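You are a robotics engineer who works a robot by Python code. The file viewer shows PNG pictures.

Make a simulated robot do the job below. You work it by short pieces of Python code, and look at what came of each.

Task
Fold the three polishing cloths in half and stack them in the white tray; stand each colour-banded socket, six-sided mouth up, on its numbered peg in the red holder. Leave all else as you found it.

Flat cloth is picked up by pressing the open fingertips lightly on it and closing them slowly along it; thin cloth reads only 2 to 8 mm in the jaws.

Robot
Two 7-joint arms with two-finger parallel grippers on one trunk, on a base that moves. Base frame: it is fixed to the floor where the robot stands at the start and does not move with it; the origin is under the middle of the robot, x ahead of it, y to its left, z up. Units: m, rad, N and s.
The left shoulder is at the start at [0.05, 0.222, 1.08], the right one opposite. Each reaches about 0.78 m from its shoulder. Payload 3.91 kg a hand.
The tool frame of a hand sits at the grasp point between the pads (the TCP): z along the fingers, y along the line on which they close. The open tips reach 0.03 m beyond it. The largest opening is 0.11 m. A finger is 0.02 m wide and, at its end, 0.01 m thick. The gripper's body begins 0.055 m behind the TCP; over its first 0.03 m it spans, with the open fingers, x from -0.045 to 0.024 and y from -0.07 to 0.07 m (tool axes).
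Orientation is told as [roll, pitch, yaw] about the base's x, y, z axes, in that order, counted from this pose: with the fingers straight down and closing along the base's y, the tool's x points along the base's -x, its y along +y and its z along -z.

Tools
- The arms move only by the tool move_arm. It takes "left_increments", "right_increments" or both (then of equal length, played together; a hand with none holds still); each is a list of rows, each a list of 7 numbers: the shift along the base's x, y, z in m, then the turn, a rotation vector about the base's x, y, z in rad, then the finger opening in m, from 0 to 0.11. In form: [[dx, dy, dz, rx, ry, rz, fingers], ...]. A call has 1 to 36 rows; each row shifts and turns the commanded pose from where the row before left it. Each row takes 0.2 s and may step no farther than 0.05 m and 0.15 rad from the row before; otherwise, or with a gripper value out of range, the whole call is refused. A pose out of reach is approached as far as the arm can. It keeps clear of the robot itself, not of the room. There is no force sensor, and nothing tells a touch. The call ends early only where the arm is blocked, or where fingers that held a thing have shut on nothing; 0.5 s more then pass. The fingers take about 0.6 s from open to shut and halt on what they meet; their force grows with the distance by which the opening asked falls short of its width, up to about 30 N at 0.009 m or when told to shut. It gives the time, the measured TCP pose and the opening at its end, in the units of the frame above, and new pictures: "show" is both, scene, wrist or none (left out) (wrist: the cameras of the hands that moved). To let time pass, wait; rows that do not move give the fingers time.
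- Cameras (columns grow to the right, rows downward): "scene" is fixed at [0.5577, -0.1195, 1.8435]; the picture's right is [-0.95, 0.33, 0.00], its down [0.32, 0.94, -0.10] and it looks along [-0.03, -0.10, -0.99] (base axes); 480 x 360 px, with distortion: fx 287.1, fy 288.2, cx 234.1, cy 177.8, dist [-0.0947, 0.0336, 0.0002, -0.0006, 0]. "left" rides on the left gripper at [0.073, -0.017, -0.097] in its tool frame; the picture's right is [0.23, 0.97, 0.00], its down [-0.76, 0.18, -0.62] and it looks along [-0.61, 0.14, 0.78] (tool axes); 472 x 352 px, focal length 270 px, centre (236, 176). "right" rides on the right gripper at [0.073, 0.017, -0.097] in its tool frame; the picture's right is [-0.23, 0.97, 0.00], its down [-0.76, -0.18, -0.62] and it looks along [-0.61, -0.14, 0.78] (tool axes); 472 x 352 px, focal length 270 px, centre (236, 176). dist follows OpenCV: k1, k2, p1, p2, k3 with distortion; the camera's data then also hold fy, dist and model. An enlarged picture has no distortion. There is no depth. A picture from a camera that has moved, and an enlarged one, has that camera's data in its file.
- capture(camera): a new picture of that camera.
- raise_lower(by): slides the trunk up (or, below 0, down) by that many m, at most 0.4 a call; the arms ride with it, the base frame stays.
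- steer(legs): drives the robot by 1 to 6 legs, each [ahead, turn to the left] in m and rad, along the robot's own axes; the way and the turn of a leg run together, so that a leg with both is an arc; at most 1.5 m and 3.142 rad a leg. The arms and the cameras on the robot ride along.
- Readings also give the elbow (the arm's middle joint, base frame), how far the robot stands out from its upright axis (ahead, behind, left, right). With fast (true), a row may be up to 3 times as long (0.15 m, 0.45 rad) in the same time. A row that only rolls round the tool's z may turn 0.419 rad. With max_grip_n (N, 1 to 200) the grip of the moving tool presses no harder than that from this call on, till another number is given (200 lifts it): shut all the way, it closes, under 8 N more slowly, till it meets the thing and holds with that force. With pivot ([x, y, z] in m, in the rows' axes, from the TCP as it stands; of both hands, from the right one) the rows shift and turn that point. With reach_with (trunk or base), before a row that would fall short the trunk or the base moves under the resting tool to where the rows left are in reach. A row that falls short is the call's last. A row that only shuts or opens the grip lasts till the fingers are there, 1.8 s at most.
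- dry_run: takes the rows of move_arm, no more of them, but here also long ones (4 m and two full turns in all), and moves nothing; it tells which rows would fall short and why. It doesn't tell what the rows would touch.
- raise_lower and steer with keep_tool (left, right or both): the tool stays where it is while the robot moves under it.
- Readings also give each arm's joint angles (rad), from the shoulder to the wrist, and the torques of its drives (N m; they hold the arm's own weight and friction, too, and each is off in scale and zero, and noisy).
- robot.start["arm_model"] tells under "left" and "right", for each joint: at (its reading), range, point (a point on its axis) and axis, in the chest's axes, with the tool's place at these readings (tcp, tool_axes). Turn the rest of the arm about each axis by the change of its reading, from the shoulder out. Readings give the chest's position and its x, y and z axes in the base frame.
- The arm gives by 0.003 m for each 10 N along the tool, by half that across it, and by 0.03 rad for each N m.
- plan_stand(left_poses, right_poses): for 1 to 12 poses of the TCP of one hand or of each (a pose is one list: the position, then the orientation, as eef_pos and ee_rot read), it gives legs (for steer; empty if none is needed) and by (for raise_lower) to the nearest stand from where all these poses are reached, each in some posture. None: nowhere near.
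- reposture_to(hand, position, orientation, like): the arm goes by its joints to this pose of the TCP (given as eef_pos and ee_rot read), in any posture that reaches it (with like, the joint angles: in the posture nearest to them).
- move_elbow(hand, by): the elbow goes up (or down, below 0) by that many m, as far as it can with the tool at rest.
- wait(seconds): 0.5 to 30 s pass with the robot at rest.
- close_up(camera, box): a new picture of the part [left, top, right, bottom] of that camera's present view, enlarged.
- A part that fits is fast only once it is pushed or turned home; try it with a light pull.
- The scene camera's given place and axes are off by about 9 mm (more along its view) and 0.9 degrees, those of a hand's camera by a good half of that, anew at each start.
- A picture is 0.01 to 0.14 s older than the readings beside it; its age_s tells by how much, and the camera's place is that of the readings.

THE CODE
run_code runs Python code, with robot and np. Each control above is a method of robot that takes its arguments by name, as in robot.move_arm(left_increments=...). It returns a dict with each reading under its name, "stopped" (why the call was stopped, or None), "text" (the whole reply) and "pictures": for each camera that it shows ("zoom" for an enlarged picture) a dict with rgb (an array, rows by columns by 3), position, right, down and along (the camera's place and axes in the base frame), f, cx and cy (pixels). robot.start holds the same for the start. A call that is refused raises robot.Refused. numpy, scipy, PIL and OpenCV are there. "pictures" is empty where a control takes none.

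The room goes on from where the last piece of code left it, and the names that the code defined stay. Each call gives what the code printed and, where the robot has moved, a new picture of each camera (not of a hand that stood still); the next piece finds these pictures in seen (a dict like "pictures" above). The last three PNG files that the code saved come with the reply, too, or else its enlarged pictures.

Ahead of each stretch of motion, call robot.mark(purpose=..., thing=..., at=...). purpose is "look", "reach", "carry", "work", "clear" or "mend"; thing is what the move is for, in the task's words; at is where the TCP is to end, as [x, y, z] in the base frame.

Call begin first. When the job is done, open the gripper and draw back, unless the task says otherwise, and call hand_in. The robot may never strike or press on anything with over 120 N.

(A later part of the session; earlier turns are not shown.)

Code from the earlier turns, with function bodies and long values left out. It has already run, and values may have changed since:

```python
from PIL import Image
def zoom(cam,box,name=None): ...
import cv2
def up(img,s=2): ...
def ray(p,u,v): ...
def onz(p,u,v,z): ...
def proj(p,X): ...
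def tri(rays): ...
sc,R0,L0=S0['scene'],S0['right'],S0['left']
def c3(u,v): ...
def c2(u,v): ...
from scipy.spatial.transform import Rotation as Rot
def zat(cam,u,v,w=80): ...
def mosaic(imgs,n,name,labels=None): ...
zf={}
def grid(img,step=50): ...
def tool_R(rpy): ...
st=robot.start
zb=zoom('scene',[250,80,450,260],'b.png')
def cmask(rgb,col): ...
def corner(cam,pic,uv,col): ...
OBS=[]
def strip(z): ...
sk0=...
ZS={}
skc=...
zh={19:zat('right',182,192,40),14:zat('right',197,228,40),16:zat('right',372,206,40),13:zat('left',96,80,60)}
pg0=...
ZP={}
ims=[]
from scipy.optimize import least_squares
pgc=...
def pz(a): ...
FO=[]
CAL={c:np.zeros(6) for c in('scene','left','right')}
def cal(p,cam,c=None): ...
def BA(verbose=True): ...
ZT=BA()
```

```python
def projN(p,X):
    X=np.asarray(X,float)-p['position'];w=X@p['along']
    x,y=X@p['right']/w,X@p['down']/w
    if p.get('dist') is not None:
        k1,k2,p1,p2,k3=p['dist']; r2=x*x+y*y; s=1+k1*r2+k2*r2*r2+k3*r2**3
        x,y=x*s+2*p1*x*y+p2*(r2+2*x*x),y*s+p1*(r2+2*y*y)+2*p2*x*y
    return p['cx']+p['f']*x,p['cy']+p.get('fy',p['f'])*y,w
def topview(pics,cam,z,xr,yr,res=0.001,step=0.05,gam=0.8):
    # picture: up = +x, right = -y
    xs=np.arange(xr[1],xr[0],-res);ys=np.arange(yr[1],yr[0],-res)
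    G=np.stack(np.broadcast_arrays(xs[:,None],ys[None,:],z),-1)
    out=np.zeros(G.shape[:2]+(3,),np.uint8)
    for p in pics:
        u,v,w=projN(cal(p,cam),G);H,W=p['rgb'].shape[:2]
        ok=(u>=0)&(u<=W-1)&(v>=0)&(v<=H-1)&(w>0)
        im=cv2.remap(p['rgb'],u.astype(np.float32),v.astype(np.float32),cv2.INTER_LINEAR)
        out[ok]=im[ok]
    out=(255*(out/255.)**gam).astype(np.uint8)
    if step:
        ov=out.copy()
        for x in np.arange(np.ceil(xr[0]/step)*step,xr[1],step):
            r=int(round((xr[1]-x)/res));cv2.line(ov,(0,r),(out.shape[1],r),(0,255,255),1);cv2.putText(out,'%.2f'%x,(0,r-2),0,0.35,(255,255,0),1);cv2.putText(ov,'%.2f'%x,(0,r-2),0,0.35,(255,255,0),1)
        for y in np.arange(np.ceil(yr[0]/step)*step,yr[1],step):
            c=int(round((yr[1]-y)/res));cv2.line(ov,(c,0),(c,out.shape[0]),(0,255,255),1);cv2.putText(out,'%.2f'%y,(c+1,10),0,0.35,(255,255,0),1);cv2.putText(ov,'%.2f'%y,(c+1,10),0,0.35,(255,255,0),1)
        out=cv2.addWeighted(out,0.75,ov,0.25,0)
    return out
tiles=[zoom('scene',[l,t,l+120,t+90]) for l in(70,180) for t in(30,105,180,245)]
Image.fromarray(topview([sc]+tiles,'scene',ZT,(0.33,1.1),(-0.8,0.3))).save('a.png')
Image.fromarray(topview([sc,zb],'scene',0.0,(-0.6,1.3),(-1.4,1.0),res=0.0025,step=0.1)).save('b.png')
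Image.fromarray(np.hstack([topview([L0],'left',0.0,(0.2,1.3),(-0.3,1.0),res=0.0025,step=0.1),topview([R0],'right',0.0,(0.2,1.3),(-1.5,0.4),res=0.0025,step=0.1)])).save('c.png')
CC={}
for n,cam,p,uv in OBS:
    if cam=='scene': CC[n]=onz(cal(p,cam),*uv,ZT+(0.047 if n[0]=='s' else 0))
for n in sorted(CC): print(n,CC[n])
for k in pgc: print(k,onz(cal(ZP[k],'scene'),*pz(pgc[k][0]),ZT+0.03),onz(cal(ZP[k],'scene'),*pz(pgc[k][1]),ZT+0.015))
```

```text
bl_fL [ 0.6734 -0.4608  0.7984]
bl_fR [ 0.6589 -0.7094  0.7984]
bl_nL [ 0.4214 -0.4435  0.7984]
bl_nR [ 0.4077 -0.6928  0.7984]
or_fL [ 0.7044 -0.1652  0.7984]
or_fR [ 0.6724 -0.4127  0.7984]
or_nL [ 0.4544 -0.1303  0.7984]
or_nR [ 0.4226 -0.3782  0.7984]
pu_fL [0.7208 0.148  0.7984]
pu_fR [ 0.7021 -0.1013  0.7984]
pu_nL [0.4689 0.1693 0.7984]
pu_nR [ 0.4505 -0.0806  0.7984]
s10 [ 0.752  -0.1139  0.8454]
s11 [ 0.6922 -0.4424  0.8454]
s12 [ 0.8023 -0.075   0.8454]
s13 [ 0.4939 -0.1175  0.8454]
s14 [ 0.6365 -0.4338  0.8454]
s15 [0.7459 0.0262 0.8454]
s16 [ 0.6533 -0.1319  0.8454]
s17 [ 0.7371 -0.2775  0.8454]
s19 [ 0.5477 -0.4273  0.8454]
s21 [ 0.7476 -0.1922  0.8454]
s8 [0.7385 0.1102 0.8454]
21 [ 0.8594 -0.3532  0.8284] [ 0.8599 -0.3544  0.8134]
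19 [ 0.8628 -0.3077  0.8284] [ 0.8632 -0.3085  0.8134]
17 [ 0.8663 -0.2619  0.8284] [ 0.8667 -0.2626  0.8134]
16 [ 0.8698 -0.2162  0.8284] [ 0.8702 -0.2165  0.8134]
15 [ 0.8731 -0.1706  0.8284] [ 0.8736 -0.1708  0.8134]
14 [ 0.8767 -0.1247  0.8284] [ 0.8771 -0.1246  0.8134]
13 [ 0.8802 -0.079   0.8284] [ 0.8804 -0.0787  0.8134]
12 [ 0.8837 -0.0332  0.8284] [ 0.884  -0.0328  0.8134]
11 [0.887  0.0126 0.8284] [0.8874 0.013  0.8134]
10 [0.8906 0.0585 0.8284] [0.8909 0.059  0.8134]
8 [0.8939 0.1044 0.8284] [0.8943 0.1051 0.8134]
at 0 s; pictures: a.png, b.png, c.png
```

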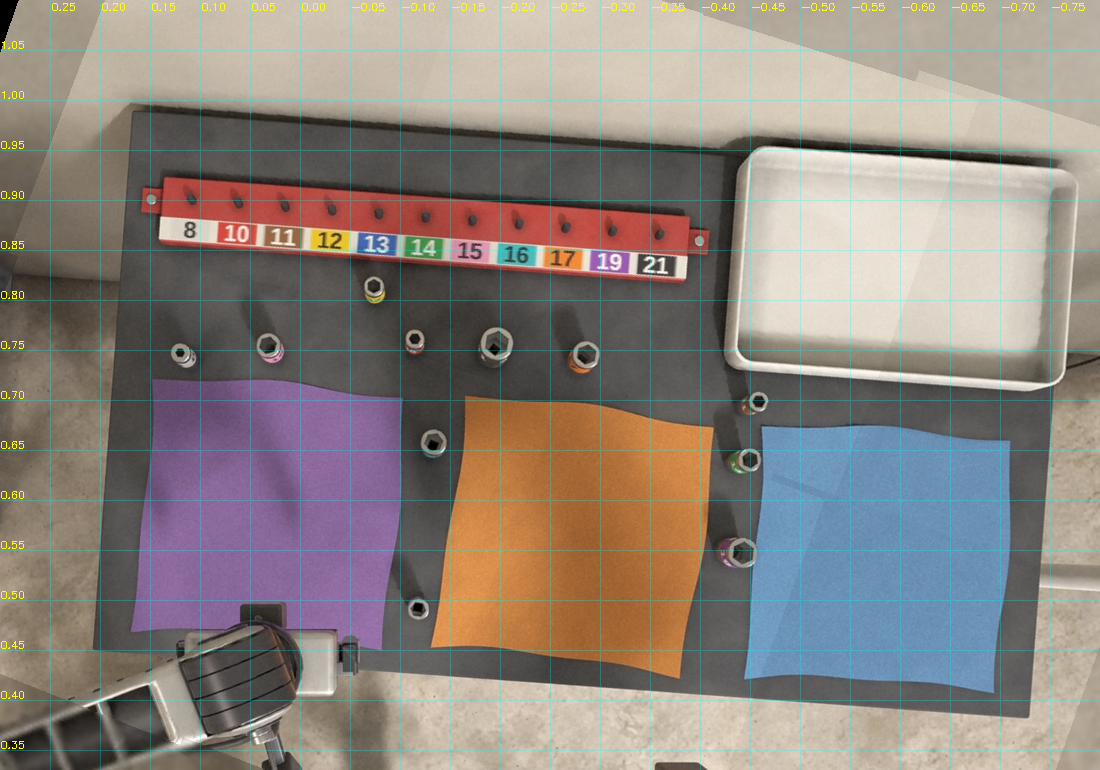

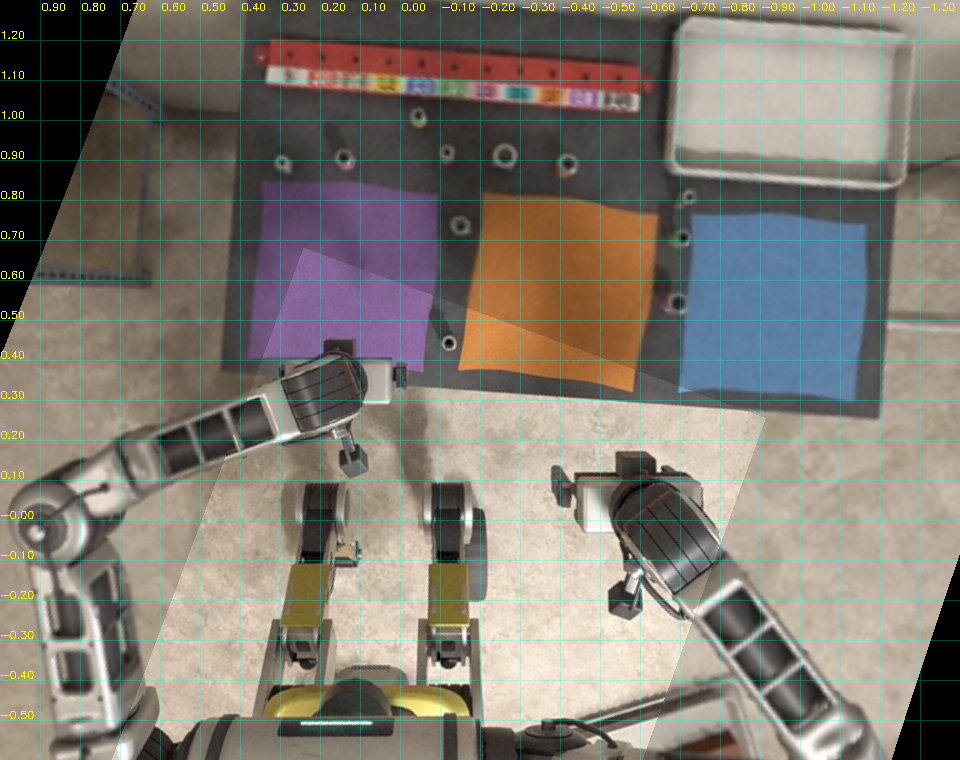

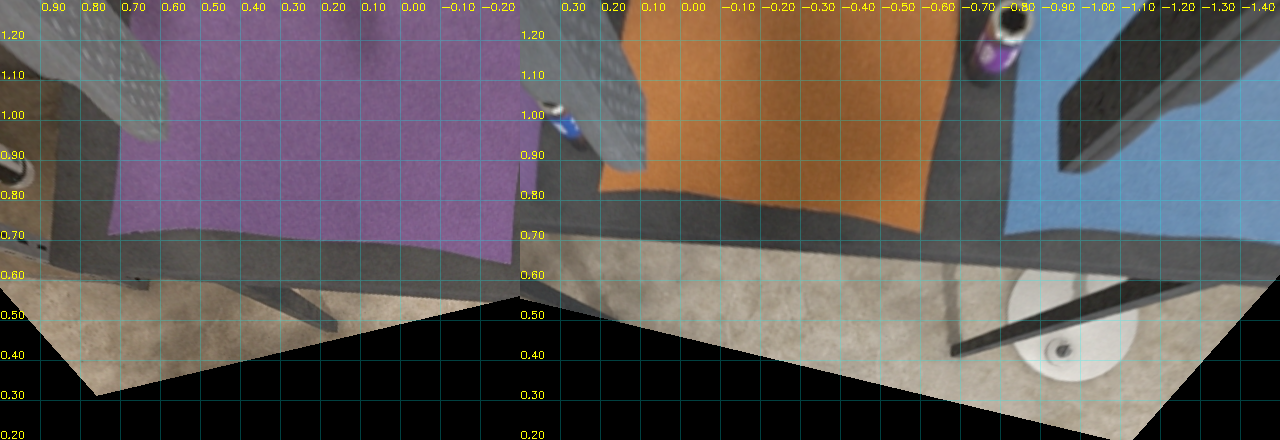

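```python
zt_=zoom('scene',[72,55,168,160]);
Image.fromarray(np.vstack([topview([zt_],'scene',ZT+0.003,(0.68,1.0),(-0.82,-0.38),res=0.0006,step=0.02),topview([zt_],'scene',ZT+0.04,(0.68,1.0),(-0.82,-0.38),res=0.0006,step=0.02)])).save('a.png')
zfan=zoom('scene',[100,0,230,70]);Image.fromarray(topview([zfan],'scene',1.1,(0.2,0.9),(-1.0,-0.45),res=0.001)).save('b.png')
Image.fromarray(topview([sc,zb],'scene',0.8,(-0.3,0.5),(-0.6,0.4),res=0.001)).save('c.png')
AM=robot.start['arm_model']
def fk(h,q):
    m=AM[h];Rm=np.eye(3);t=np.zeros(3);pts=[];axs=[]
    for i in range(7):
        a=Rm@np.array(m['axis'][i]);a/=np.linalg.norm(a);p=Rm@np.array(m['point'][i])+t
        pts.append(p);axs.append(a)
        Ri=Rot.from_rotvec(a*(q[i]-m['at'][i])).as_matrix()
        Rm=Ri@Rm;t=Ri@(t-p)+p
    return Rm@np.array(m['tcp'])+t,Rm@np.array(m['tool_axes']).T,np.array(pts),np.array(axs)
def ik(h,P,Rm,q0,base=(0,0,0),zc=1.08,margin=0.05):
    Rb=Rot.from_euler('z',base[2]).as_matrix()
    P=Rb.T@(np.array(P)-[base[0],base[1],zc]);Rm=Rb.T@Rm
    lo,hi=np.array(AM[h]['range']).T;lo=lo+margin;hi=hi-margin;lo[3]=0.25
    q=np.clip(np.array(q0,float),lo,hi)
    for it in range(150):
        p,Rr,pts,axs=fk(h,q)
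        e=np.r_[P-p,0.3*Rot.from_matrix(Rm@Rr.T).as_rotvec()]
        if np.linalg.norm(e)<2e-4: break
        J=np.vstack([np.cross(axs,p-pts).T,0.3*axs.T]);free=np.ones(7,bool)
        for _ in range(3):
            Jf=J*free;dq=Jf.T@np.linalg.solve(Jf@Jf.T+1e-4*np.eye(6),e)
            bad=((q<=lo+1e-6)&(dq<0))|((q>=hi-1e-6)&(dq>0))
            if not bad.any():break
            free&=~bad
        q=np.clip(q+dq*min(1,0.3/np.abs(dq).max()),lo,hi)
    return q,np.linalg.norm(e),Rb@pts[3]+[base[0],base[1],zc]
for h in AM: print(fk(h,AM[h]['at'])[:2])
```

```text
(array([ 0.4651,  0.0013, -0.1169]), array([[-1.    ,  0.0014,  0.0008],
       [ 0.0014,  1.    ,  0.0007],
       [-0.0008,  0.0007, -1.    ]]))
(array([ 0.3599, -0.2958, -0.0186]), array([[-1.    ,  0.0046, -0.0004],
       [ 0.0046,  1.    ,  0.0006],
       [ 0.0004,  0.0006, -1.    ]]))
at 0 s; pictures: a.png, b.png, c.png
```

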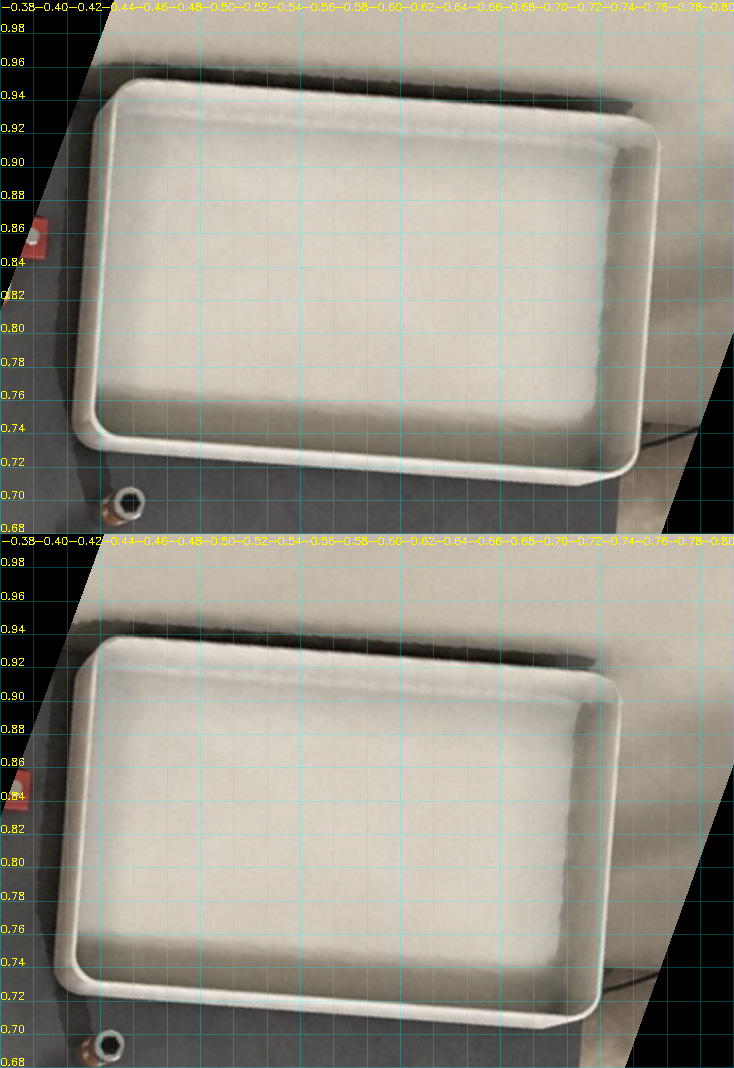

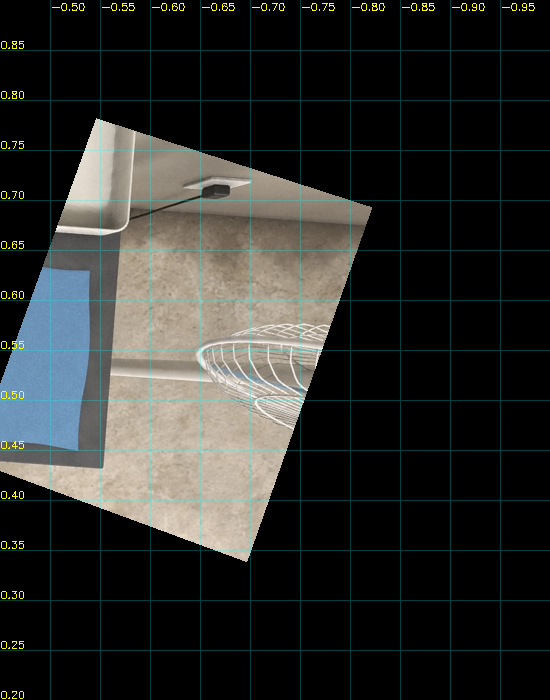

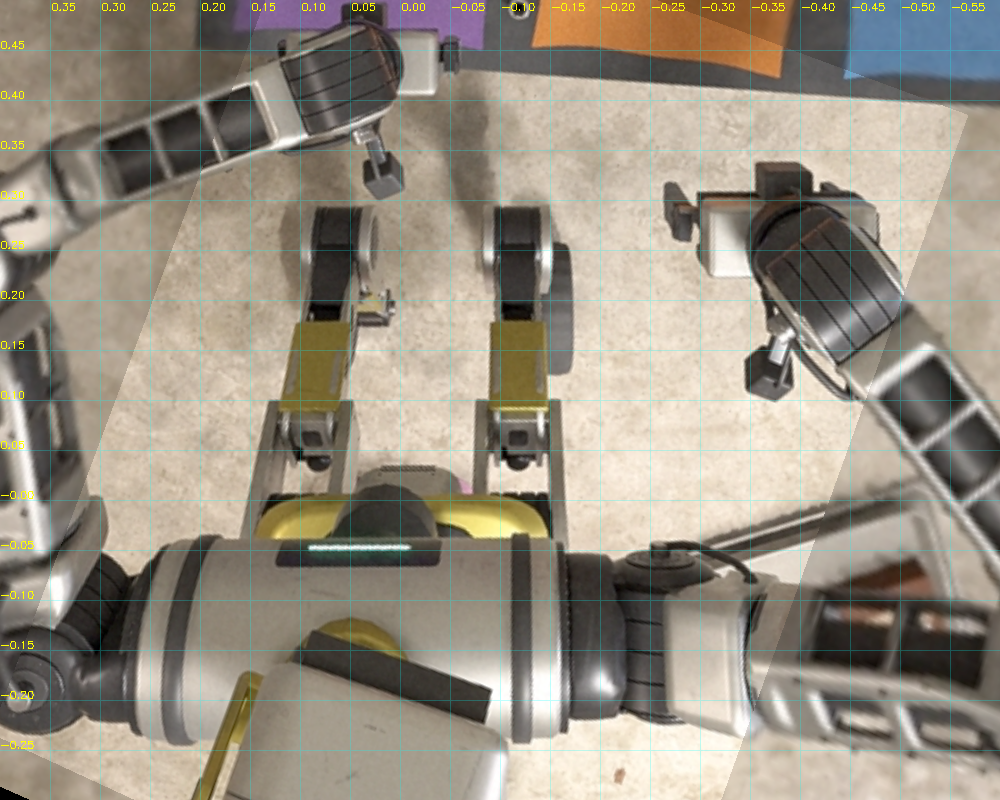

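```python
zfan=zoom('scene',[135,0,205,52]);Image.fromarray(grid(up(zfan['rgb']))).save('a.png')
zfr=zoom('right',[20,20,160,125]);Image.fromarray(grid(up(zfr['rgb']))).save('b.png')
z=zoom('scene',[300,0,480,135],'c.png')
```

```text
at 0 s; pictures: a.png, b.png, c.png
```

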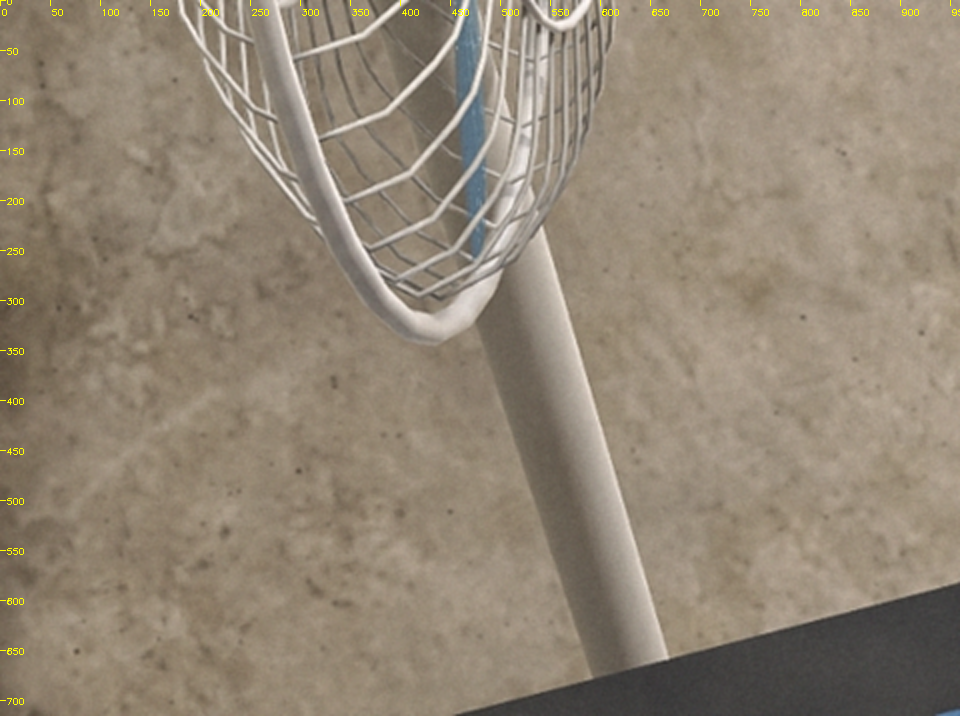

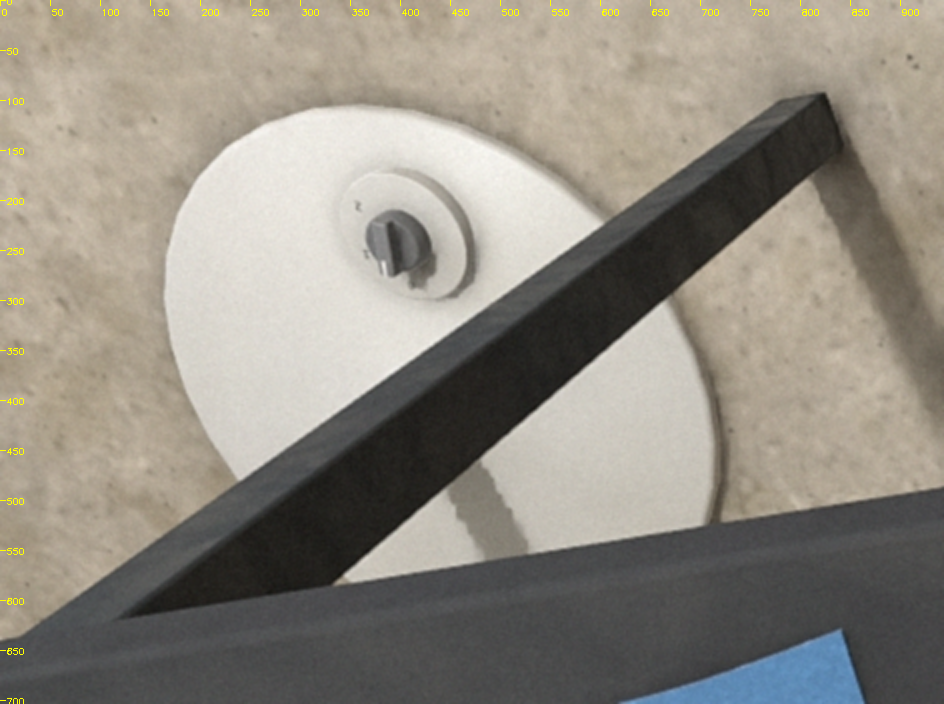

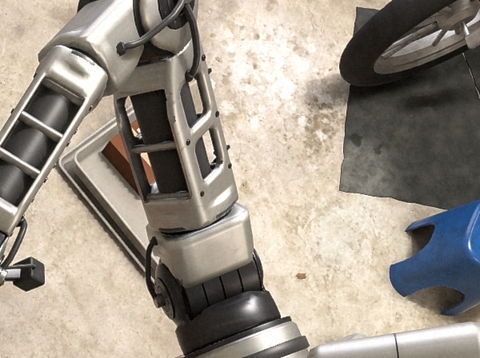

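```python
zq=cal(zfr,'right')
P=np.array([onz(zq,u/2,v/2,0.025) for u,v in[(165,290),(200,165),(350,105),(500,145),(600,215),(690,350),(715,460),(240,480),(345,580)]])
s=least_squares(lambda x:np.linalg.norm(P[:,:2]-x[:2],axis=1)-x[2],[.5,-.95,.15]);print('fan base',s.x,s.fun);fb=s.x
zq=cal(zfan,'scene')
for uv in[(630,668),(525,320)]:
    o,d=ray(zq,uv[0]/2,uv[1]/2);print('pole',o+d*(fb[1]-o[1])/d[1])
ring=[(265,0),(290,90),(320,190),(360,270),(400,315),(430,328),(465,310),(495,260),(520,180),(535,80),(540,0)]
rs=[ray(zq,u/2,v/2) for u,v in ring]
def rr(x):
    n=np.array([np.cos(x[0]),np.sin(x[0]),0]);c=np.r_[fb[:2],x[1]]+n*x[2];out=[]
    for o,d in rs:
        X=o+d*((c-o)@n)/(d@n);out.append(np.linalg.norm(X-c)-x[3])
    return np.r_[np.array(out)/0.002,(x[2]-0.05)/0.05]
for a in(2.6,2.9,3.4,0,0.3,-0.3):
    s=least_squares(rr,[a,1.0,0.05,0.2]);print(s.x,s.cost)
for X in[(-0.3,0.22)]: pass
zq=cal(sc,'scene')
for uv in[(325,55),(345,43),(355,105),(430,25),(432,70),(450,105)]: print(uv,onz(zq,*uv,0.02))
```

```text
fan base [ 0.5078 -0.9643  0.1604] [-0.0017  0.0013  0.0003  0.0001  0.0009 -0.0015  0.     -0.0015  0.0021]
pole [ 0.5142 -0.9643  0.4202]
pole [ 0.5128 -0.9643  0.6441]
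[2.7277 1.0027 0.0313 0.2038] 2.7635583214797004
[2.7277 1.0027 0.0313 0.2038] 2.7635583214565083
[ 3.1516  2.0747 -0.0562  0.8784] 2.255136255080722
[0.0027 1.2978 0.05   1.0126] 1.1876061429084098e-23
[0.0027 2.1967 0.05   0.9177] 2.3778310719475952e-23
[0.0027 2.2379 0.05   0.9341] 9.447855118176494e-24
(325, 55) [-0.4122 -0.8297  0.02  ]
(345, 43) [-0.5835 -0.8674  0.02  ]
(355, 105) [-0.4694 -0.4329  0.02  ]
(430, 25) [-1.2487 -0.8011  0.02  ]
(432, 70) [-1.1121 -0.4852  0.02  ]
(450, 105) [-1.1302 -0.2094  0.02  ]
at 0 s; pictures: none, as the robot has not moved
```

```python
from scipy.spatial.transform import Slerp
D=np.deg2rad
TIP=0.0296
RD=np.diag([-1.,1,-1])
def Rz(a): return Rot.from_euler('z',a).as_matrix()
def Ry(a): return Rot.from_euler('y',a).as_matrix()
def Rx(a): return Rot.from_euler('x',a).as_matrix()
def Rcloth(az,tilt=0,roll=0): return Rz(az)@Ry(-tilt)@Rx(roll)@Rz(-np.pi/2)@RD
def tcp_of(tip,Rm): return np.array(tip,float)-TIP*Rm[:,2]
def rpy(Rm): return Rot.from_matrix(Rm@RD).as_euler('xyz')
CMD={h:[np.array(st[h+'_eef_pos']),tool_R(st[h+'_ee_rot']),0.11] for h in('left','right')}
LAST=st
def rows_of(h,poses):
    P,Rm,_=CMD[h];out=[]
    for p,r,g in poses:
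        out.append([float(a) for a in np.r_[p-P,Rot.from_matrix(r@Rm.T).as_rotvec(),g]]);P,Rm=p,r
    return out
def ease(n,a=0.25):
    t=(np.arange(n)+.5)/n;v=np.minimum(1,np.minimum(t/a,(1-t)/a)*0.8+0.2) if a>0 else np.ones(n)
    return np.cumsum(v)/v.sum()
def show(r):
    for h in('left','right'):
        print(h,'pos',r[h+'_eef_pos'],'err mm',np.round(1000*(np.array(r[h+'_eef_pos'])-CMD[h][0]),1),'rot err',np.round(Rot.from_matrix(tool_R(r[h+'_ee_rot'])@CMD[h][1].T).as_rotvec(),3),'grip',r[h+'_gripper_width'],'elbow',r[h+'_elbow'])
        print('   q',r[h+'_joint angles'],'tau',r[h+'_joint torques'])
    print('clock',r['clock'],'stopped',r['stopped'],'base',r['robot x, y, heading'],'chest',r['chest position'])
def go(left=None,right=None,dry=False,quiet=False,**kw):
    global LAST
    a={}
    if left is not None:a['left_increments']=rows_of('left',left)
    if right is not None:a['right_increments']=rows_of('right',right)
    if dry:
        r=robot.dry_run(**a);print(r['text']);return r
    r=robot.move_arm(**a,**kw);LAST=r
    for h,ps in(('left',left),('right',right)):
        if ps is not None: CMD[h]=[np.array(ps[-1][0]),ps[-1][1],ps[-1][2]]
    if not quiet: show(r)
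    if r['stopped']: print(r['text'])
    return r
def pinch_pts(c,inset=0.028):
    a=(CC[c+'_nL']+CC[c+'_fL'])/2;b=(CC[c+'_nR']+CC[c+'_fR'])/2
    e=(a-b)/np.linalg.norm(a-b);az=np.arctan2(-e[0],e[1])
    return a-inset*e,b+inset*e,az
pl,pr,az=pinch_pts('pu');print(pl,pr,np.rad2deg(az))
n=36;s=ease(n,0.12)
def lerp(a,b,t): return np.array(a)+(np.array(b)-np.array(a))*t
hl=np.r_[pl[:2],ZT+TIP+0.05];hr=np.r_[pr[:2],ZT+TIP+0.05]
PL=[(np.r_[lerp(CMD['left'][0],hl,t)[:2],lerp(CMD['left'][0][2],hl[2],t**3)],Rz((az+1.5*np.pi)*t)@RD,0.11-0.06*t) for t in s]
PR=[(np.r_[lerp(CMD['right'][0],hr,t)[:2],lerp(CMD['right'][0][2],hr[2],t**2)],Rz((az-0.5*np.pi)*t)@RD,0.11-0.06*t) for t in s]
print(np.abs(np.array(rows_of('left',PL))[:,5]).max())
r=go(PL,PR,dry=True);print({k:v for k,v in r.items() if k!='text'})
TC=np.array([0.822,-0.568,ZT]);TAZ=D(-4.3)
ex=Rz(TAZ)[:,0];ey=Rz(TAZ)[:,1]
def trp(dx,dz,tilt,side,half=0.097):
    Rm=Rcloth(TAZ,D(tilt));return tcp_of(TC+dx*ex+side*half*ey+[0,0,dz],Rm),Rm
ps={h:[list(np.r_[p,rpy(Rm)]) for p,Rm in[trp(0.085,0.12,45,sd),trp(-0.04,0.015,15,sd)]] for h,sd in(('left',1),('right',-1))}
print(robot.plan_stand(left_poses=[[float(a) for a in p] for p in ps['left']],right_poses=[[float(a) for a in p] for p in ps['right']])['text'])
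```

```text
[0.5928 0.1307 0.7984] [ 0.5784 -0.063   0.7984] -4.256931576041452
0.14243456633925008
right hand would fall short: row 22, 23, 24, 25, 26, 27, 28, 29, 30, 31, 32, 33, 34, 35 (row 22: joint 1, 2 at its end (1 is at the shoulder); short by 0.013 m and 0.052 rad; another posture of the arm reaches the last pose; with reach_with the robot looks for a place from which the rows are in reach)
{'stopped': None, 'right hand would fall short': 'row 22, 23, 24, 25, 26, 27, 28, 29, 30, 31, 32, 33, 34, 35 (row 22: joint 1, 2 at its end (1 is at the shoulder); short by 0.013 m and 0.052 rad; another posture of the arm reaches the last pose; with reach_with the robot looks for a place from which the rows are in reach)', 'pictures': {}}
legs: [[0.0, -0.895], [0.4802, 0.0], [0.0, 0.634]]
by: -0.2
at 0 s; pictures: scene
```

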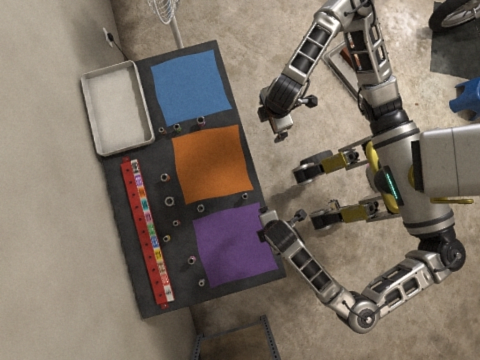

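```python
def swivel(h,pts):
    S,E,W=pts[1],pts[3],pts[5];a=(W-S)/np.linalg.norm(W-S)
    e=(E-S)-a*((E-S)@a);u=np.array([0,0,1.])-a*a[2];u/=np.linalg.norm(u);o=np.cross(u,a)*(1 if h=='left' else -1)
    return np.arctan2(e@u,e@o)
def iks(h,P,Rm,sw,base=(0,0,0),zc=1.08,q0=None):
    Rb=Rz(base[2]);Pc=Rb.T@(np.array(P)-[base[0],base[1],zc]);Rc=Rb.T@Rm
    lo,hi=np.array(AM[h]['range']).T
    def f(q):
        p,Rr,pts,_=fk(h,q)
        return np.r_[Pc-p,0.3*Rot.from_matrix(Rc@Rr.T).as_rotvec(),0.01*(swivel(h,pts)-sw)]
    q0=[1.7,0.5,-1.6,1.3,-1.5,1.5,0] if q0 is None else q0
    s=least_squares(f,np.clip(q0,lo+.03,hi-.03),bounds=(lo+.02,hi-.02))
    pts=fk(h,s.x)[2]
    return s.x,np.linalg.norm(s.fun[:6]),pts@Rb.T+[base[0],base[1],zc],np.rad2deg(swivel(h,pts))
def Rcl(h,az,tilt=0,roll=D(14)):
    if h=='right': return Rz(az)@Ry(-tilt)@Rz(-np.pi/2)@RD
    return Rz(az)@Ry(-tilt)@Rx(-roll)@Rz(np.pi/2)@RD
print(Rcl('left',0))
fn=np.array([np.cos(2.7277),np.sin(2.7277),0]);fc=np.r_[fb[:2],1.0]+0.031*fn;ft=np.cross([0,0,1],fn)
FAN=np.array([fc+r_*(np.cos(a)*ft+np.sin(a)*np.array([0,0,1]))+sg*fn*0.07*np.sqrt(max(0,1-(r_/0.206)**2)) for r_ in(0,.06,.12,.16,.19,.206) for a in np.linspace(0,2*np.pi,60) for sg in(-1,1)])
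def fandist(pts,tcp):
    L=[pts[1],pts[3],pts[5],tcp];Q=np.vstack([np.linspace(a,b,15) for a,b in zip(L,L[1:])])
    return np.linalg.norm(Q[:,None]-FAN[None],axis=2).min()
def trp(h,dx,dz,tilt,half=0.097):
    Rm=Rcl(h,TAZ,D(tilt));return tcp_of(TC+dx*ex+(1 if h=='left' else -1)*half*ey+[0,0,dz],Rm),Rm
base=(0.235,-0.285,D(-16))
for h in('left','right'):
    T={}
    for c in('or','bl'):
        a,b,az=pinch_pts(c);p=a if h=='left' else b;Rm=Rcl(h,az)
        T[c]=(tcp_of(p,Rm),Rm);T[c+'up']=(tcp_of(p+[0,0,.18],Rm),Rm)
    T['t-1']=trp(h,0.06,0.17,40);T['t0']=trp(h,0.085,0.11,42);T['t1']=trp(h,-0.04,0.012,15)
    for k,(p,Rm) in T.items():
        for sw in(0,35):
            q,e,pts,s_=iks(h,p,Rm,D(sw),base);print(h,k,sw,np.round(q,2),'e %.3f sw %.0f'%(e,s_),np.round(pts[3],2),'fan %.3f'%fandist(pts,p))
pl,pr,az=pinch_pts('pu')
for p in([0.52,-0.22,0.99],np.r_[pr[:2],ZT+TIP]):
  for sw in(0,20,35): print(iks('right',p,Rcl('right',az),D(sw))[:2])
```

```text
[[-0.     -1.      0.    ]
 [-0.9703  0.     -0.2419]
 [ 0.2419 -0.     -0.9703]]
left or 0 [ 1.19  1.28 -1.45  2.4  -1.76  1.25 -0.31] e 0.000 sw 0 [0.52 0.16 1.04] fan 0.613
left or 35 [ 2.16  1.09 -2.55  2.4  -1.65  0.85 -0.25] e 0.000 sw 24 [0.54 0.13 1.15] fan 0.613
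left orup 0 [ 2.15  1.24 -1.73  2.34 -1.09  1.49 -0.31] e 0.000 sw -0 [0.51 0.15 1.14] fan 0.595
left orup 35 [ 2.86  1.05 -2.55  2.34 -0.91  1.19 -0.5 ] e 0.000 sw 22 [0.47 0.14 1.23] fan 0.595
left bl 0 [ 1.46  0.11 -1.69  1.76 -1.78  1.23  0.33] e 0.000 sw 0 [ 0.63 -0.15  1.04] fan 0.317
left bl 35 [ 1.89 -0.04 -2.11  1.76 -1.4   0.76  0.34] e 0.000 sw 35 [ 0.61 -0.19  1.16] fan 0.317
left blup 0 [ 1.75  0.1  -1.38  1.71 -1.43  1.51  0.29] e 0.000 sw 0 [ 0.63 -0.15  1.14] fan 0.291
left blup 35 [ 2.21  0.08 -1.84  1.71 -0.98  1.07  0.12] e 0.000 sw 35 [ 0.58 -0.15  1.25] fan 0.291
left t-1 0 [ 1.66  0.12 -1.53  1.03 -2.05  1.13 -0.44] e 0.000 sw 0 [ 0.63 -0.15  1.11] fan 0.411
left t-1 35 [ 1.94  0.05 -2.09  1.03 -1.57  0.84 -0.35] e 0.000 sw 35 [ 0.61 -0.17  1.18] fan 0.411
left t0 0 [ 1.55  0.08 -1.58  0.92 -2.14  0.99 -0.45] e 0.000 sw 0 [ 0.63 -0.16  1.07] fan 0.413
left t0 35 [ 1.8   0.   -2.14  0.92 -1.66  0.73 -0.33] e 0.000 sw 35 [ 0.62 -0.18  1.14] fan 0.413
left t1 0 [ 1.46  0.15 -1.62  1.13 -1.8   1.15 -0.36] e 0.000 sw -0 [ 0.64 -0.14  1.05] fan 0.387
left t1 35 [ 1.77  0.04 -2.17  1.13 -1.27  0.82 -0.38] e 0.000 sw 35 [ 0.63 -0.17  1.13] fan 0.387
right or 0 [ 1.47  0.26 -1.68  1.94 -1.71  1.48 -0.03] e 0.000 sw 0 [ 0.49 -0.65  1.05] fan 0.131
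right or 35 [ 1.94  0.09 -2.13  1.94 -1.37  0.97 -0.05] e 0.000 sw 35 [ 0.49 -0.6   1.18] fan 0.209
right orup 0 [ 1.77  0.24 -1.36  1.88 -1.31  1.75 -0.05] e 0.000 sw 0 [ 0.48 -0.64  1.14] fan 0.159
right orup 35 [ 2.26  0.22 -1.86  1.88 -0.94  1.3  -0.26] e 0.000 sw 35 [ 0.43 -0.62  1.26] fan 0.248
right bl 0 [ 1.32  1.15 -1.49  1.97 -1.72  1.48 -0.98] e 0.000 sw 0 [ 0.28 -0.8   1.05] fan 0.083
right bl 35 [ 2.16  0.94 -2.55  1.97 -1.42  1.01 -0.98] e 0.000 sw 32 [ 0.31 -0.78  1.17] fan 0.085
right blup 0 [ 2.01  1.11 -1.71  1.91 -1.3   1.75 -0.99] e 0.000 sw 0 [ 0.28 -0.8   1.14] fan 0.094
right blup 35 [ 2.64  0.9  -2.55  1.91 -1.02  1.38 -1.15] e 0.000 sw 28 [ 0.26 -0.76  1.24] fan 0.094
right t-1 0 [ 1.68  0.48 -1.57  0.98 -1.75  1.   -1.22] e 0.000 sw 0 [ 0.45 -0.7   1.11] fan 0.098
right t-1 35 [ 1.97  0.39 -2.24  0.98 -1.18  0.71 -1.26] e 0.000 sw 35 [ 0.45 -0.68  1.18] fan 0.131
right t0 0 [ 1.56  0.4  -1.57  0.84 -1.78  0.85 -1.26] e 0.000 sw 0 [ 0.47 -0.68  1.08] fan 0.095
right t0 35 [ 1.8   0.33 -2.22  0.84 -1.2   0.6  -1.29] e 0.000 sw 35 [ 0.47 -0.67  1.13] fan 0.118
right t1 0 [ 1.46  0.54 -1.57  1.1  -1.73  1.23 -1.2 ] e 0.000 sw 0 [ 0.44 -0.72  1.05] fan 0.071
right t1 35 [ 1.79  0.44 -2.26  1.1  -1.18  0.91 -1.24] e 0.000 sw 35 [ 0.45 -0.7   1.13] fan 0.095
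(array([ 1.7791,  0.6628, -1.5691,  1.3599, -1.4361,  1.7318, -0.7885]), np.float64(1.0091202484366863e-08))
(array([ 2.0416,  0.6166, -2.0016,  1.3598, -1.1696,  1.5175, -0.8473]), np.float64(3.0472564307823675e-10))
(array([ 2.2028,  0.5281, -2.2952,  1.3597, -0.9574,  1.3715, -0.929 ]), np.float64(8.787528339735053e-10))
(array([ 1.4664,  0.101 , -1.6025,  0.7971, -1.6158,  1.4682, -0.7965]), np.float64(5.272993039650522e-09))
(array([ 1.597 ,  0.0747, -1.9369,  0.797 , -1.2918,  1.3321, -0.8128]), np.float64(5.722164182677382e-09))
(array([ 1.6851,  0.0278, -2.1836,  0.7969, -1.0391,  1.2375, -0.8551]), np.float64(5.951723954351584e-11))
at 0 s; pictures: none, as the robot has not moved
```

```python
qa=np.array(st['right_joint angles'])
for tgt,sw in(([0.52,-0.22,1.0],20),([0.50,-0.22,1.02],10),([0.50,-0.22,1.02],30)):
    qb=iks('right',tgt,Rcl('right',az),D(sw))[0];print(qb)
    for t in np.linspace(0,1,7):
        p,Rr,pts,_=fk('right',lerp(qa,qb,t));print('  ',np.round(p+[0,0,1.08],3),np.round(Rr[:,2],2),np.round(pts[3]+[0,0,1.08],2))
```

```text
[ 2.0586  0.6109 -1.9997  1.3468 -1.1572  1.5363 -0.854 ]
   [ 0.36  -0.296  1.061] [-0.  0. -1.] [ 0.12 -0.46  1.25]
   [ 0.355 -0.386  1.051] [ 0.1   0.21 -0.97] [ 0.06 -0.5   1.19]
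   [ 0.365 -0.41   1.   ] [ 0.14  0.45 -0.88] [ 0.06 -0.52  1.11]
   [ 0.404 -0.365  0.953] [ 0.07  0.6  -0.8 ] [ 0.11 -0.51  1.05]
   [ 0.449 -0.286  0.937] [-0.06  0.6  -0.8 ] [ 0.19 -0.48  1.05]
   [ 0.484 -0.225  0.95 ] [-0.12  0.39 -0.92] [ 0.26 -0.44  1.1 ]
   [ 0.52 -0.22  1.  ] [-0.  0. -1.] [ 0.28 -0.38  1.19]
[ 1.9955  0.6844 -1.7946  1.43   -1.2553  1.6671 -0.7726]
   [ 0.36  -0.296  1.061] [-0.  0. -1.] [ 0.12 -0.46  1.25]
   [ 0.353 -0.384  1.056] [ 0.1   0.18 -0.98] [ 0.06 -0.5   1.19]
   [ 0.358 -0.413  1.013] [ 0.14  0.38 -0.91] [ 0.05 -0.52  1.12]
   [ 0.392 -0.379  0.971] [ 0.08  0.53 -0.84] [ 0.1  -0.52  1.06]
   [ 0.436 -0.308  0.958] [-0.03  0.54 -0.84] [ 0.17 -0.49  1.05]
   [ 0.471 -0.244  0.975] [-0.09  0.35 -0.93] [ 0.24 -0.45  1.09]
   [ 0.5  -0.22  1.02] [-0.  0. -1.] [ 0.27 -0.4   1.18]
[ 2.2492  0.5895 -2.2139  1.4299 -0.9928  1.4579 -0.8726]
   [ 0.36  -0.296  1.061] [-0.  0. -1.] [ 0.12 -0.46  1.25]
   [ 0.351 -0.381  1.049] [ 0.1   0.25 -0.96] [ 0.06 -0.5   1.19]
   [ 0.363 -0.392  1.   ] [ 0.13  0.5  -0.85] [ 0.06 -0.52  1.11]
   [ 0.402 -0.335  0.962] [ 0.05  0.66 -0.75] [ 0.11 -0.51  1.05]
   [ 0.44  -0.251  0.954] [-0.1   0.64 -0.76] [ 0.19 -0.48  1.06]
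   [ 0.467 -0.2    0.968] [-0.15  0.4  -0.9 ] [ 0.25 -0.43  1.13]
   [ 0.5  -0.22  1.02] [-0.  0. -1.] [ 0.26 -0.37  1.23]
at 0 s; pictures: none, as the robot has not moved
```

```python
tgt=np.array([0.51,-0.22,1.0]);Rr=Rcl('right',az)
qb=iks('right',tgt,Rr,D(25))[0]
robot.mark(purpose='reach',thing='purple polishing cloth',at=[float(a) for a in np.r_[pr[:2],ZT+TIP]])
r=robot.reposture_to(hand='right',position=[float(a) for a in tgt],orientation=[float(a) for a in rpy(Rr)],like=[float(a) for a in qb])
LAST=r;CMD['right']=[tgt,Rr,0.11];show(r);print(r['text'])
```

```text
left pos [0.4651, 0.0012, 0.9626] err mm [ 0.  -0.1 -0.1] rot err [ 0.002 -0.     0.   ] grip 0.1102 elbow [0.344, 0.26, 1.11]
   q [1.663, 0.194, -1.459, 1.388, -1.504, 1.714, -1.939] tau [13.32, -0.75, 8.2, 0.2, -0.11, -0.09, 0.02]
right pos [0.5101, -0.2203, 1.0006] err mm [ 0.1 -0.3  0.6] rot err [ 0.004  0.002 -0.001] grip 0.1102 elbow [0.271, -0.382, 1.201]
   q [2.105, 0.627, -2.054, 1.401, -1.122, 1.506, -0.84] tau [13.4, -1.5, 5.57, -2.31, -0.01, 0.06, -0.09]
clock 5.3 stopped None base [-0.0008, -0.0002, 0.003] chest [0.0001, -0.0001, 1.0805]
clock: 5.3
left_eef_pos: [0.4651, 0.0012, 0.9626]
left_ee_rot: [0.002, 0.0, -0.002]
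left_gripper_width: 0.1102
left_joint angles: [1.663, 0.194, -1.459, 1.388, -1.504, 1.714, -1.939]
left_joint torques: [13.32, -0.75, 8.2, 0.2, -0.11, -0.09, 0.02]
left_elbow: [0.344, 0.26, 1.11]
right_eef_pos: [0.5101, -0.2203, 1.0006]
right_ee_rot: [-0.002, 0.004, -1.646]
right_gripper_width: 0.1102
right_joint angles: [2.105, 0.627, -2.054, 1.401, -1.122, 1.506, -0.84]
right_joint torques: [13.4, -1.5, 5.57, -2.31, -0.01, 0.06, -0.09]
right_elbow: [0.271, -0.382, 1.201]
trunk travel left (down, up): [-0.322, 0.161]
robot x, y, heading: [-0.0008, -0.0002, 0.003]
stands out: [0.58, 0.29, 0.32, 0.46]
chest position: [0.0001, -0.0001, 1.0805]
chest axes: [[1.0, 0.0, 0.0], [0.0, 1.0, 0.0001], [0.0, -0.0001, 1.0]]
at 5 s; pictures: scene, right
```

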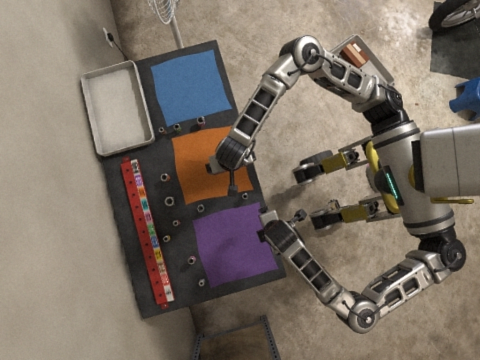

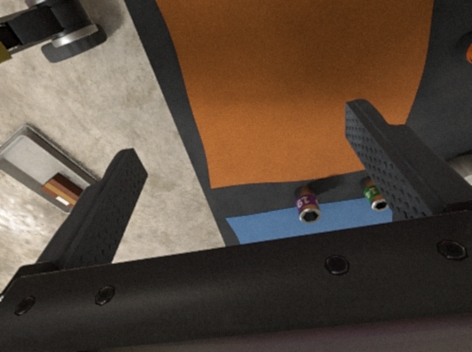

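```python
SR={k:v[2]/2/4152.9*1.0 for k,v in skc.items()};print({k:round(2000*v,1) for k,v in SR.items()})
def rect(z,cam,C,half=0.022,res=0.0001):
    n=int(2*half/res);a=(np.arange(n)-n/2+.5)*res
    G=np.stack(np.broadcast_arrays(C[0]-a[:,None],C[1]-a[None,:],C[2]),-1)
    u,v,w=projN(cal(z,cam),G)
    return cv2.remap(z['rgb'],u.astype(np.float32),v.astype(np.float32),cv2.INTER_LINEAR),G
def zoomX(cam,pic,X,size=0.05,minw=24):
    q=cal(pic,cam);uv=proj(q,X);d=(np.array(X)-q['position'])@q['along']
    if d<=0 or not(5<uv[0]<pic['rgb'].shape[1]-5 and 5<uv[1]<pic['rgb'].shape[0]-5): return None
    return zat(cam,*uv,w=float(np.clip(1.34*size*pic['f']/d,minw,400)))
def find_hex(cam,pic,k,C,search=0.008):
    z=zoomX(cam,pic,C,0.05)
    if z is None: return None
    im,G=rect(z,cam,C,half=0.026);g=cv2.GaussianBlur(im.astype(np.float32).min(2),(0,0),1.5)
    gx=cv2.Sobel(g,cv2.CV_32F,1,0);gy=cv2.Sobel(g,cv2.CV_32F,0,1)
    gx=np.tanh(gx/40);gy=np.tanh(gy/40)
    best=(-1e9,)
    for af in(k+0.0,k+0.4,k+0.8):
      for ang in np.arange(0,60,3):
        r=int(k*6.5)+8;Tx=np.zeros((2*r+1,2*r+1),np.float32);Ty=Tx.copy();cnt=0
        for j in range(6):
            a=D(ang+60*j);nn=np.array([np.cos(a),np.sin(a)]);tt=np.array([-nn[1],nn[0]])
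            for s_ in np.linspace(-.5,.5,25):
                p=nn*af*5+tt*s_*af*10/np.sqrt(3)+r;x,y=int(round(p[0])),int(round(p[1]));Tx[y,x]+=nn[0];Ty[y,x]+=nn[1];cnt+=1
        S=(cv2.matchTemplate(gx,Tx,cv2.TM_CCORR)+cv2.matchTemplate(gy,Ty,cv2.TM_CCORR))/cnt
        S=cv2.GaussianBlur(S,(0,0),1.5)
        yy,xx=np.mgrid[:S.shape[0],:S.shape[1]];S[np.hypot(yy+r-260,xx+r-260)>search*1e4]=-1
        i=np.unravel_index(np.argmax(S),S.shape)
        if S[i]>best[0]:best=(S[i],i[0]+r,i[1]+r,ang,af)
    sc_,y,x,ang,af=best;X=G[y,x]
    hexp=np.array([[x+af*10/np.sqrt(3)*np.cos(D(ang+30+60*j)),y+af*10/np.sqrt(3)*np.sin(D(ang+30+60*j))] for j in range(6)])
    im=im.copy();cv2.polylines(im,[hexp.round().astype(np.int32)],True,(0,255,0),1)
    return dict(z=strip(z),uv=proj(cal(z,cam),X),X=X,score=sc_,im=cv2.resize(im,(260,260),interpolation=cv2.INTER_AREA),af=af)
def observe(cam,pic,socks=(),corners=(),name='a.png',add=True):
    ims=[];lab=[];new=[]
    for k in socks:
        f=find_hex(cam,pic,k,CC['s%d'%k])
        if f is None: continue
        print(cam,k,'score %.2f'%f['score'],f['af'],np.round(1000*(f['X']-CC['s%d'%k]),1));ims.append(f['im']);lab.append(k)
        if f['score']>0.6:new.append(('s%d'%k,cam,f['z'],f['uv']))
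    for n in corners:
        uv=proj(cal(pic,cam),CC[n]);z,c,im=corner(cam,pic,uv,n[:2]);ims.append(up(im));lab.append(n)
        print(cam,n,np.round(1000*(onz(cal(z,cam),*c,ZT)-CC[n]),1));new.append((n,cam,strip(z),c))
    if ims:mosaic(ims,min(5,len(ims)),name,lab)
    if add:OBS.extend(new)
    return new
new=observe('right',seen['right'],(19,14),('or_nR','bl_nL'))
def path2(h,p1,R1,g1,n,a=0.25,zpow=1):
    p0,R0_,g0=CMD[h];rv=Rot.from_matrix(R1@R0_.T).as_rotvec();out=[]
    for t in ease(n,a):
        p=lerp(p0,p1,t);p[2]=p0[2]+(p1[2]-p0[2])*t**zpow
        out.append((p,Rot.from_rotvec(rv*t).as_matrix()@R0_,float(g0+(g1-g0)*t)))
    return out
RL=Rcl('left',az);RR=Rcl('right',az)
PL=path2('left',tcp_of(pl+[0,0,0.06],RL),RL,0.05,14,zpow=2);PR=path2('right',tcp_of(pr+[0,0,0.06],RR),RR,0.05,14,zpow=2)
r=go(PL,PR,dry=True)
```

```text
{11: 17.8, 14: 20.7, 19: 27.5, 17: 25.5, 21: 31.3, 16: 24.6, 13: 19.7, 10: 18.3, 12: 19.5, 15: 23.4, 8: 18.5}
right 19 score 1.10 19.4 [ 0.4 -0.7  0. ]
right 14 score 1.07 14.0 [ 0.3 -0.9  0. ]
right or_nR [ 0.3 -0.7 -0. ]
right bl_nL [ 0.9  0.4 -0. ]
every row is in reach
at 5 s; pictures: scene, a.png
```

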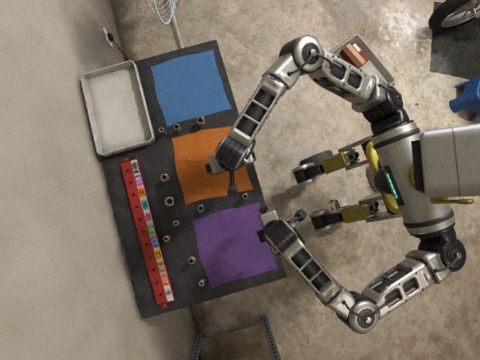

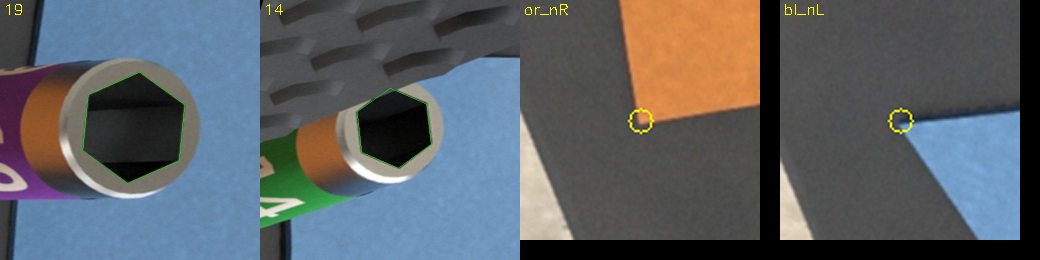

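```python
robot.mark(purpose='reach',thing='purple polishing cloth',at=[float(a) for a in tcp_of(pl,RL)])
r=go(PL,PR)
```

```text
left pos [0.5935, 0.1376, 0.8875] err mm [ 0.2 -0.3  0.4] rot err [ 0.003 -0.     0.003] grip 0.049 elbow [0.336, 0.306, 1.063]
   q [1.499, 0.351, -1.435, 0.867, -1.477, 1.51, -1.134] tau [15.16, -0.65, 6.81, 1.06, 0.35, -0.2, 0.0]
right pos [0.5785, -0.0631, 0.8874] err mm [ 0.1 -0.1 -0.6] rot err [ 0.     0.002 -0.001] grip 0.0517 elbow [0.345, -0.227, 1.123]
   q [1.742, 0.075, -2.011, 0.829, -1.15, 1.384, -0.82] tau [17.27, 0.76, 3.75, -2.03, 0.06, 0.0, -0.05]
clock 8.8 stopped None base [-0.0008, -0.0002, 0.003] chest [0.0001, 0.0, 1.0805]
at 9 s; pictures: scene, right, left
```

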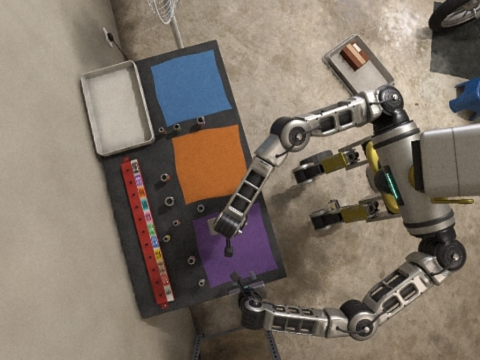

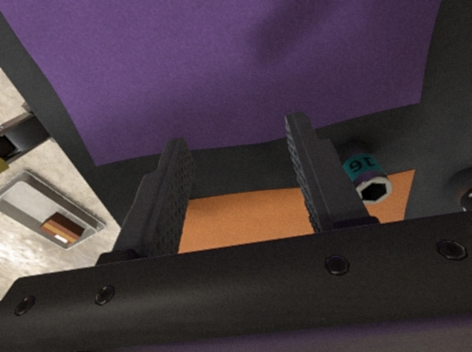

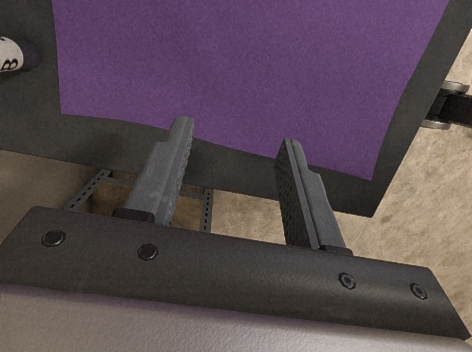

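```python
observe('right',seen['right'],(16,),('pu_nR','pu_fR','or_fL'),'a.png')
observe('left',seen['left'],(),('pu_nL','pu_fL'),'b.png')
ZT=BA()
ims=[];ZF2=[]
for h in('right','left'):
    P=np.array(LAST[h+'_eef_pos']);Rm=tool_R(LAST[h+'_ee_rot']);g=LAST[h+'_gripper_width']/2
    for sy in(-1,1):
        z=zoomX(h,seen[h],P+Rm@np.array([0,sy*g,0.028]),0.03);ZF2.append((h,z,P,Rm,sy*g))
        im=(255*(z['rgb']/255.)**0.5).astype(np.uint8)
        for x in(-.0093,.0093): cv2.circle(im,tuple(proj(cal(z,h),P+Rm@np.array([x,sy*g,0.0296])).round().astype(int)),4,(0,255,0),1)
        ims.append(grid(im))
mosaic(ims,2,'c.png')
```

```text
right 16 score 1.17 16.0 [-0.1 -1.5  0. ]
right pu_nR [-0.2 -1.7 -0. ]
right pu_fR [ 0.3 -2.2 -0. ]
right or_fL [-0.4 -0.8 -0. ]
left pu_nL [-2.2 -0.9 -0. ]
left pu_fL [-1.6 -1.9 -0. ]
cost 31.485320250786863 57
{'scene': array([ 0.0034,  0.0045, -0.0044, -0.0111,  0.0206,  0.0199]), 'left': array([ 0.0001, -0.0018, -0.0056,  0.002 , -0.0078, -0.0077]), 'right': array([-0.0012, -0.0024,  0.0024,  0.0065, -0.001 ,  0.0009])}
[0.0045 0.0039 0.0021 0.0036 0.0043 0.0013 0.0006 0.0011 0.0013 0.0034
 0.0027 0.002  0.0004 0.001  0.0012 0.0017 0.0015 0.0016]
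zt,hw,tz [0.7994 0.0094 0.0293] [0.0015 0.0002 0.0015]
bl_nL [ 0.4215 -0.4438  0.7992] [0.0006 0.0007 0.0016]
or_fL [ 0.7036 -0.1655  0.7993] [0.0004 0.0006 0.0016]
or_fR [ 0.6721 -0.4128  0.7994] [0.0008 0.0008 0.0016]
or_nL [ 0.4538 -0.1311  0.7992] [0.0004 0.0005 0.0016]
or_nR [ 0.4226 -0.3788  0.7994] [0.0005 0.0006 0.0016]
pu_fL [0.7196 0.1462 0.7994] [0.0005 0.0005 0.0016]
pu_fR [ 0.7015 -0.1026  0.7997] [0.0004 0.0005 0.0016]
pu_nL [0.4684 0.1675 0.7996] [0.0005 0.0005 0.0016]
pu_nR [ 0.4506 -0.082   0.7994] [0.0004 0.0004 0.0015]
s13 [ 0.4939 -0.1182  0.846 ] [0.0005 0.0006 0.002 ]
s14 [ 0.6364 -0.4341  0.8461] [0.0006 0.0009 0.0019]
s16 [ 0.6529 -0.1326  0.8465] [0.0004 0.0006 0.0017]
s19 [ 0.5477 -0.4278  0.846 ] [0.0006 0.0008 0.0019]
at 9 s; pictures: a.png, b.png, c.png
```

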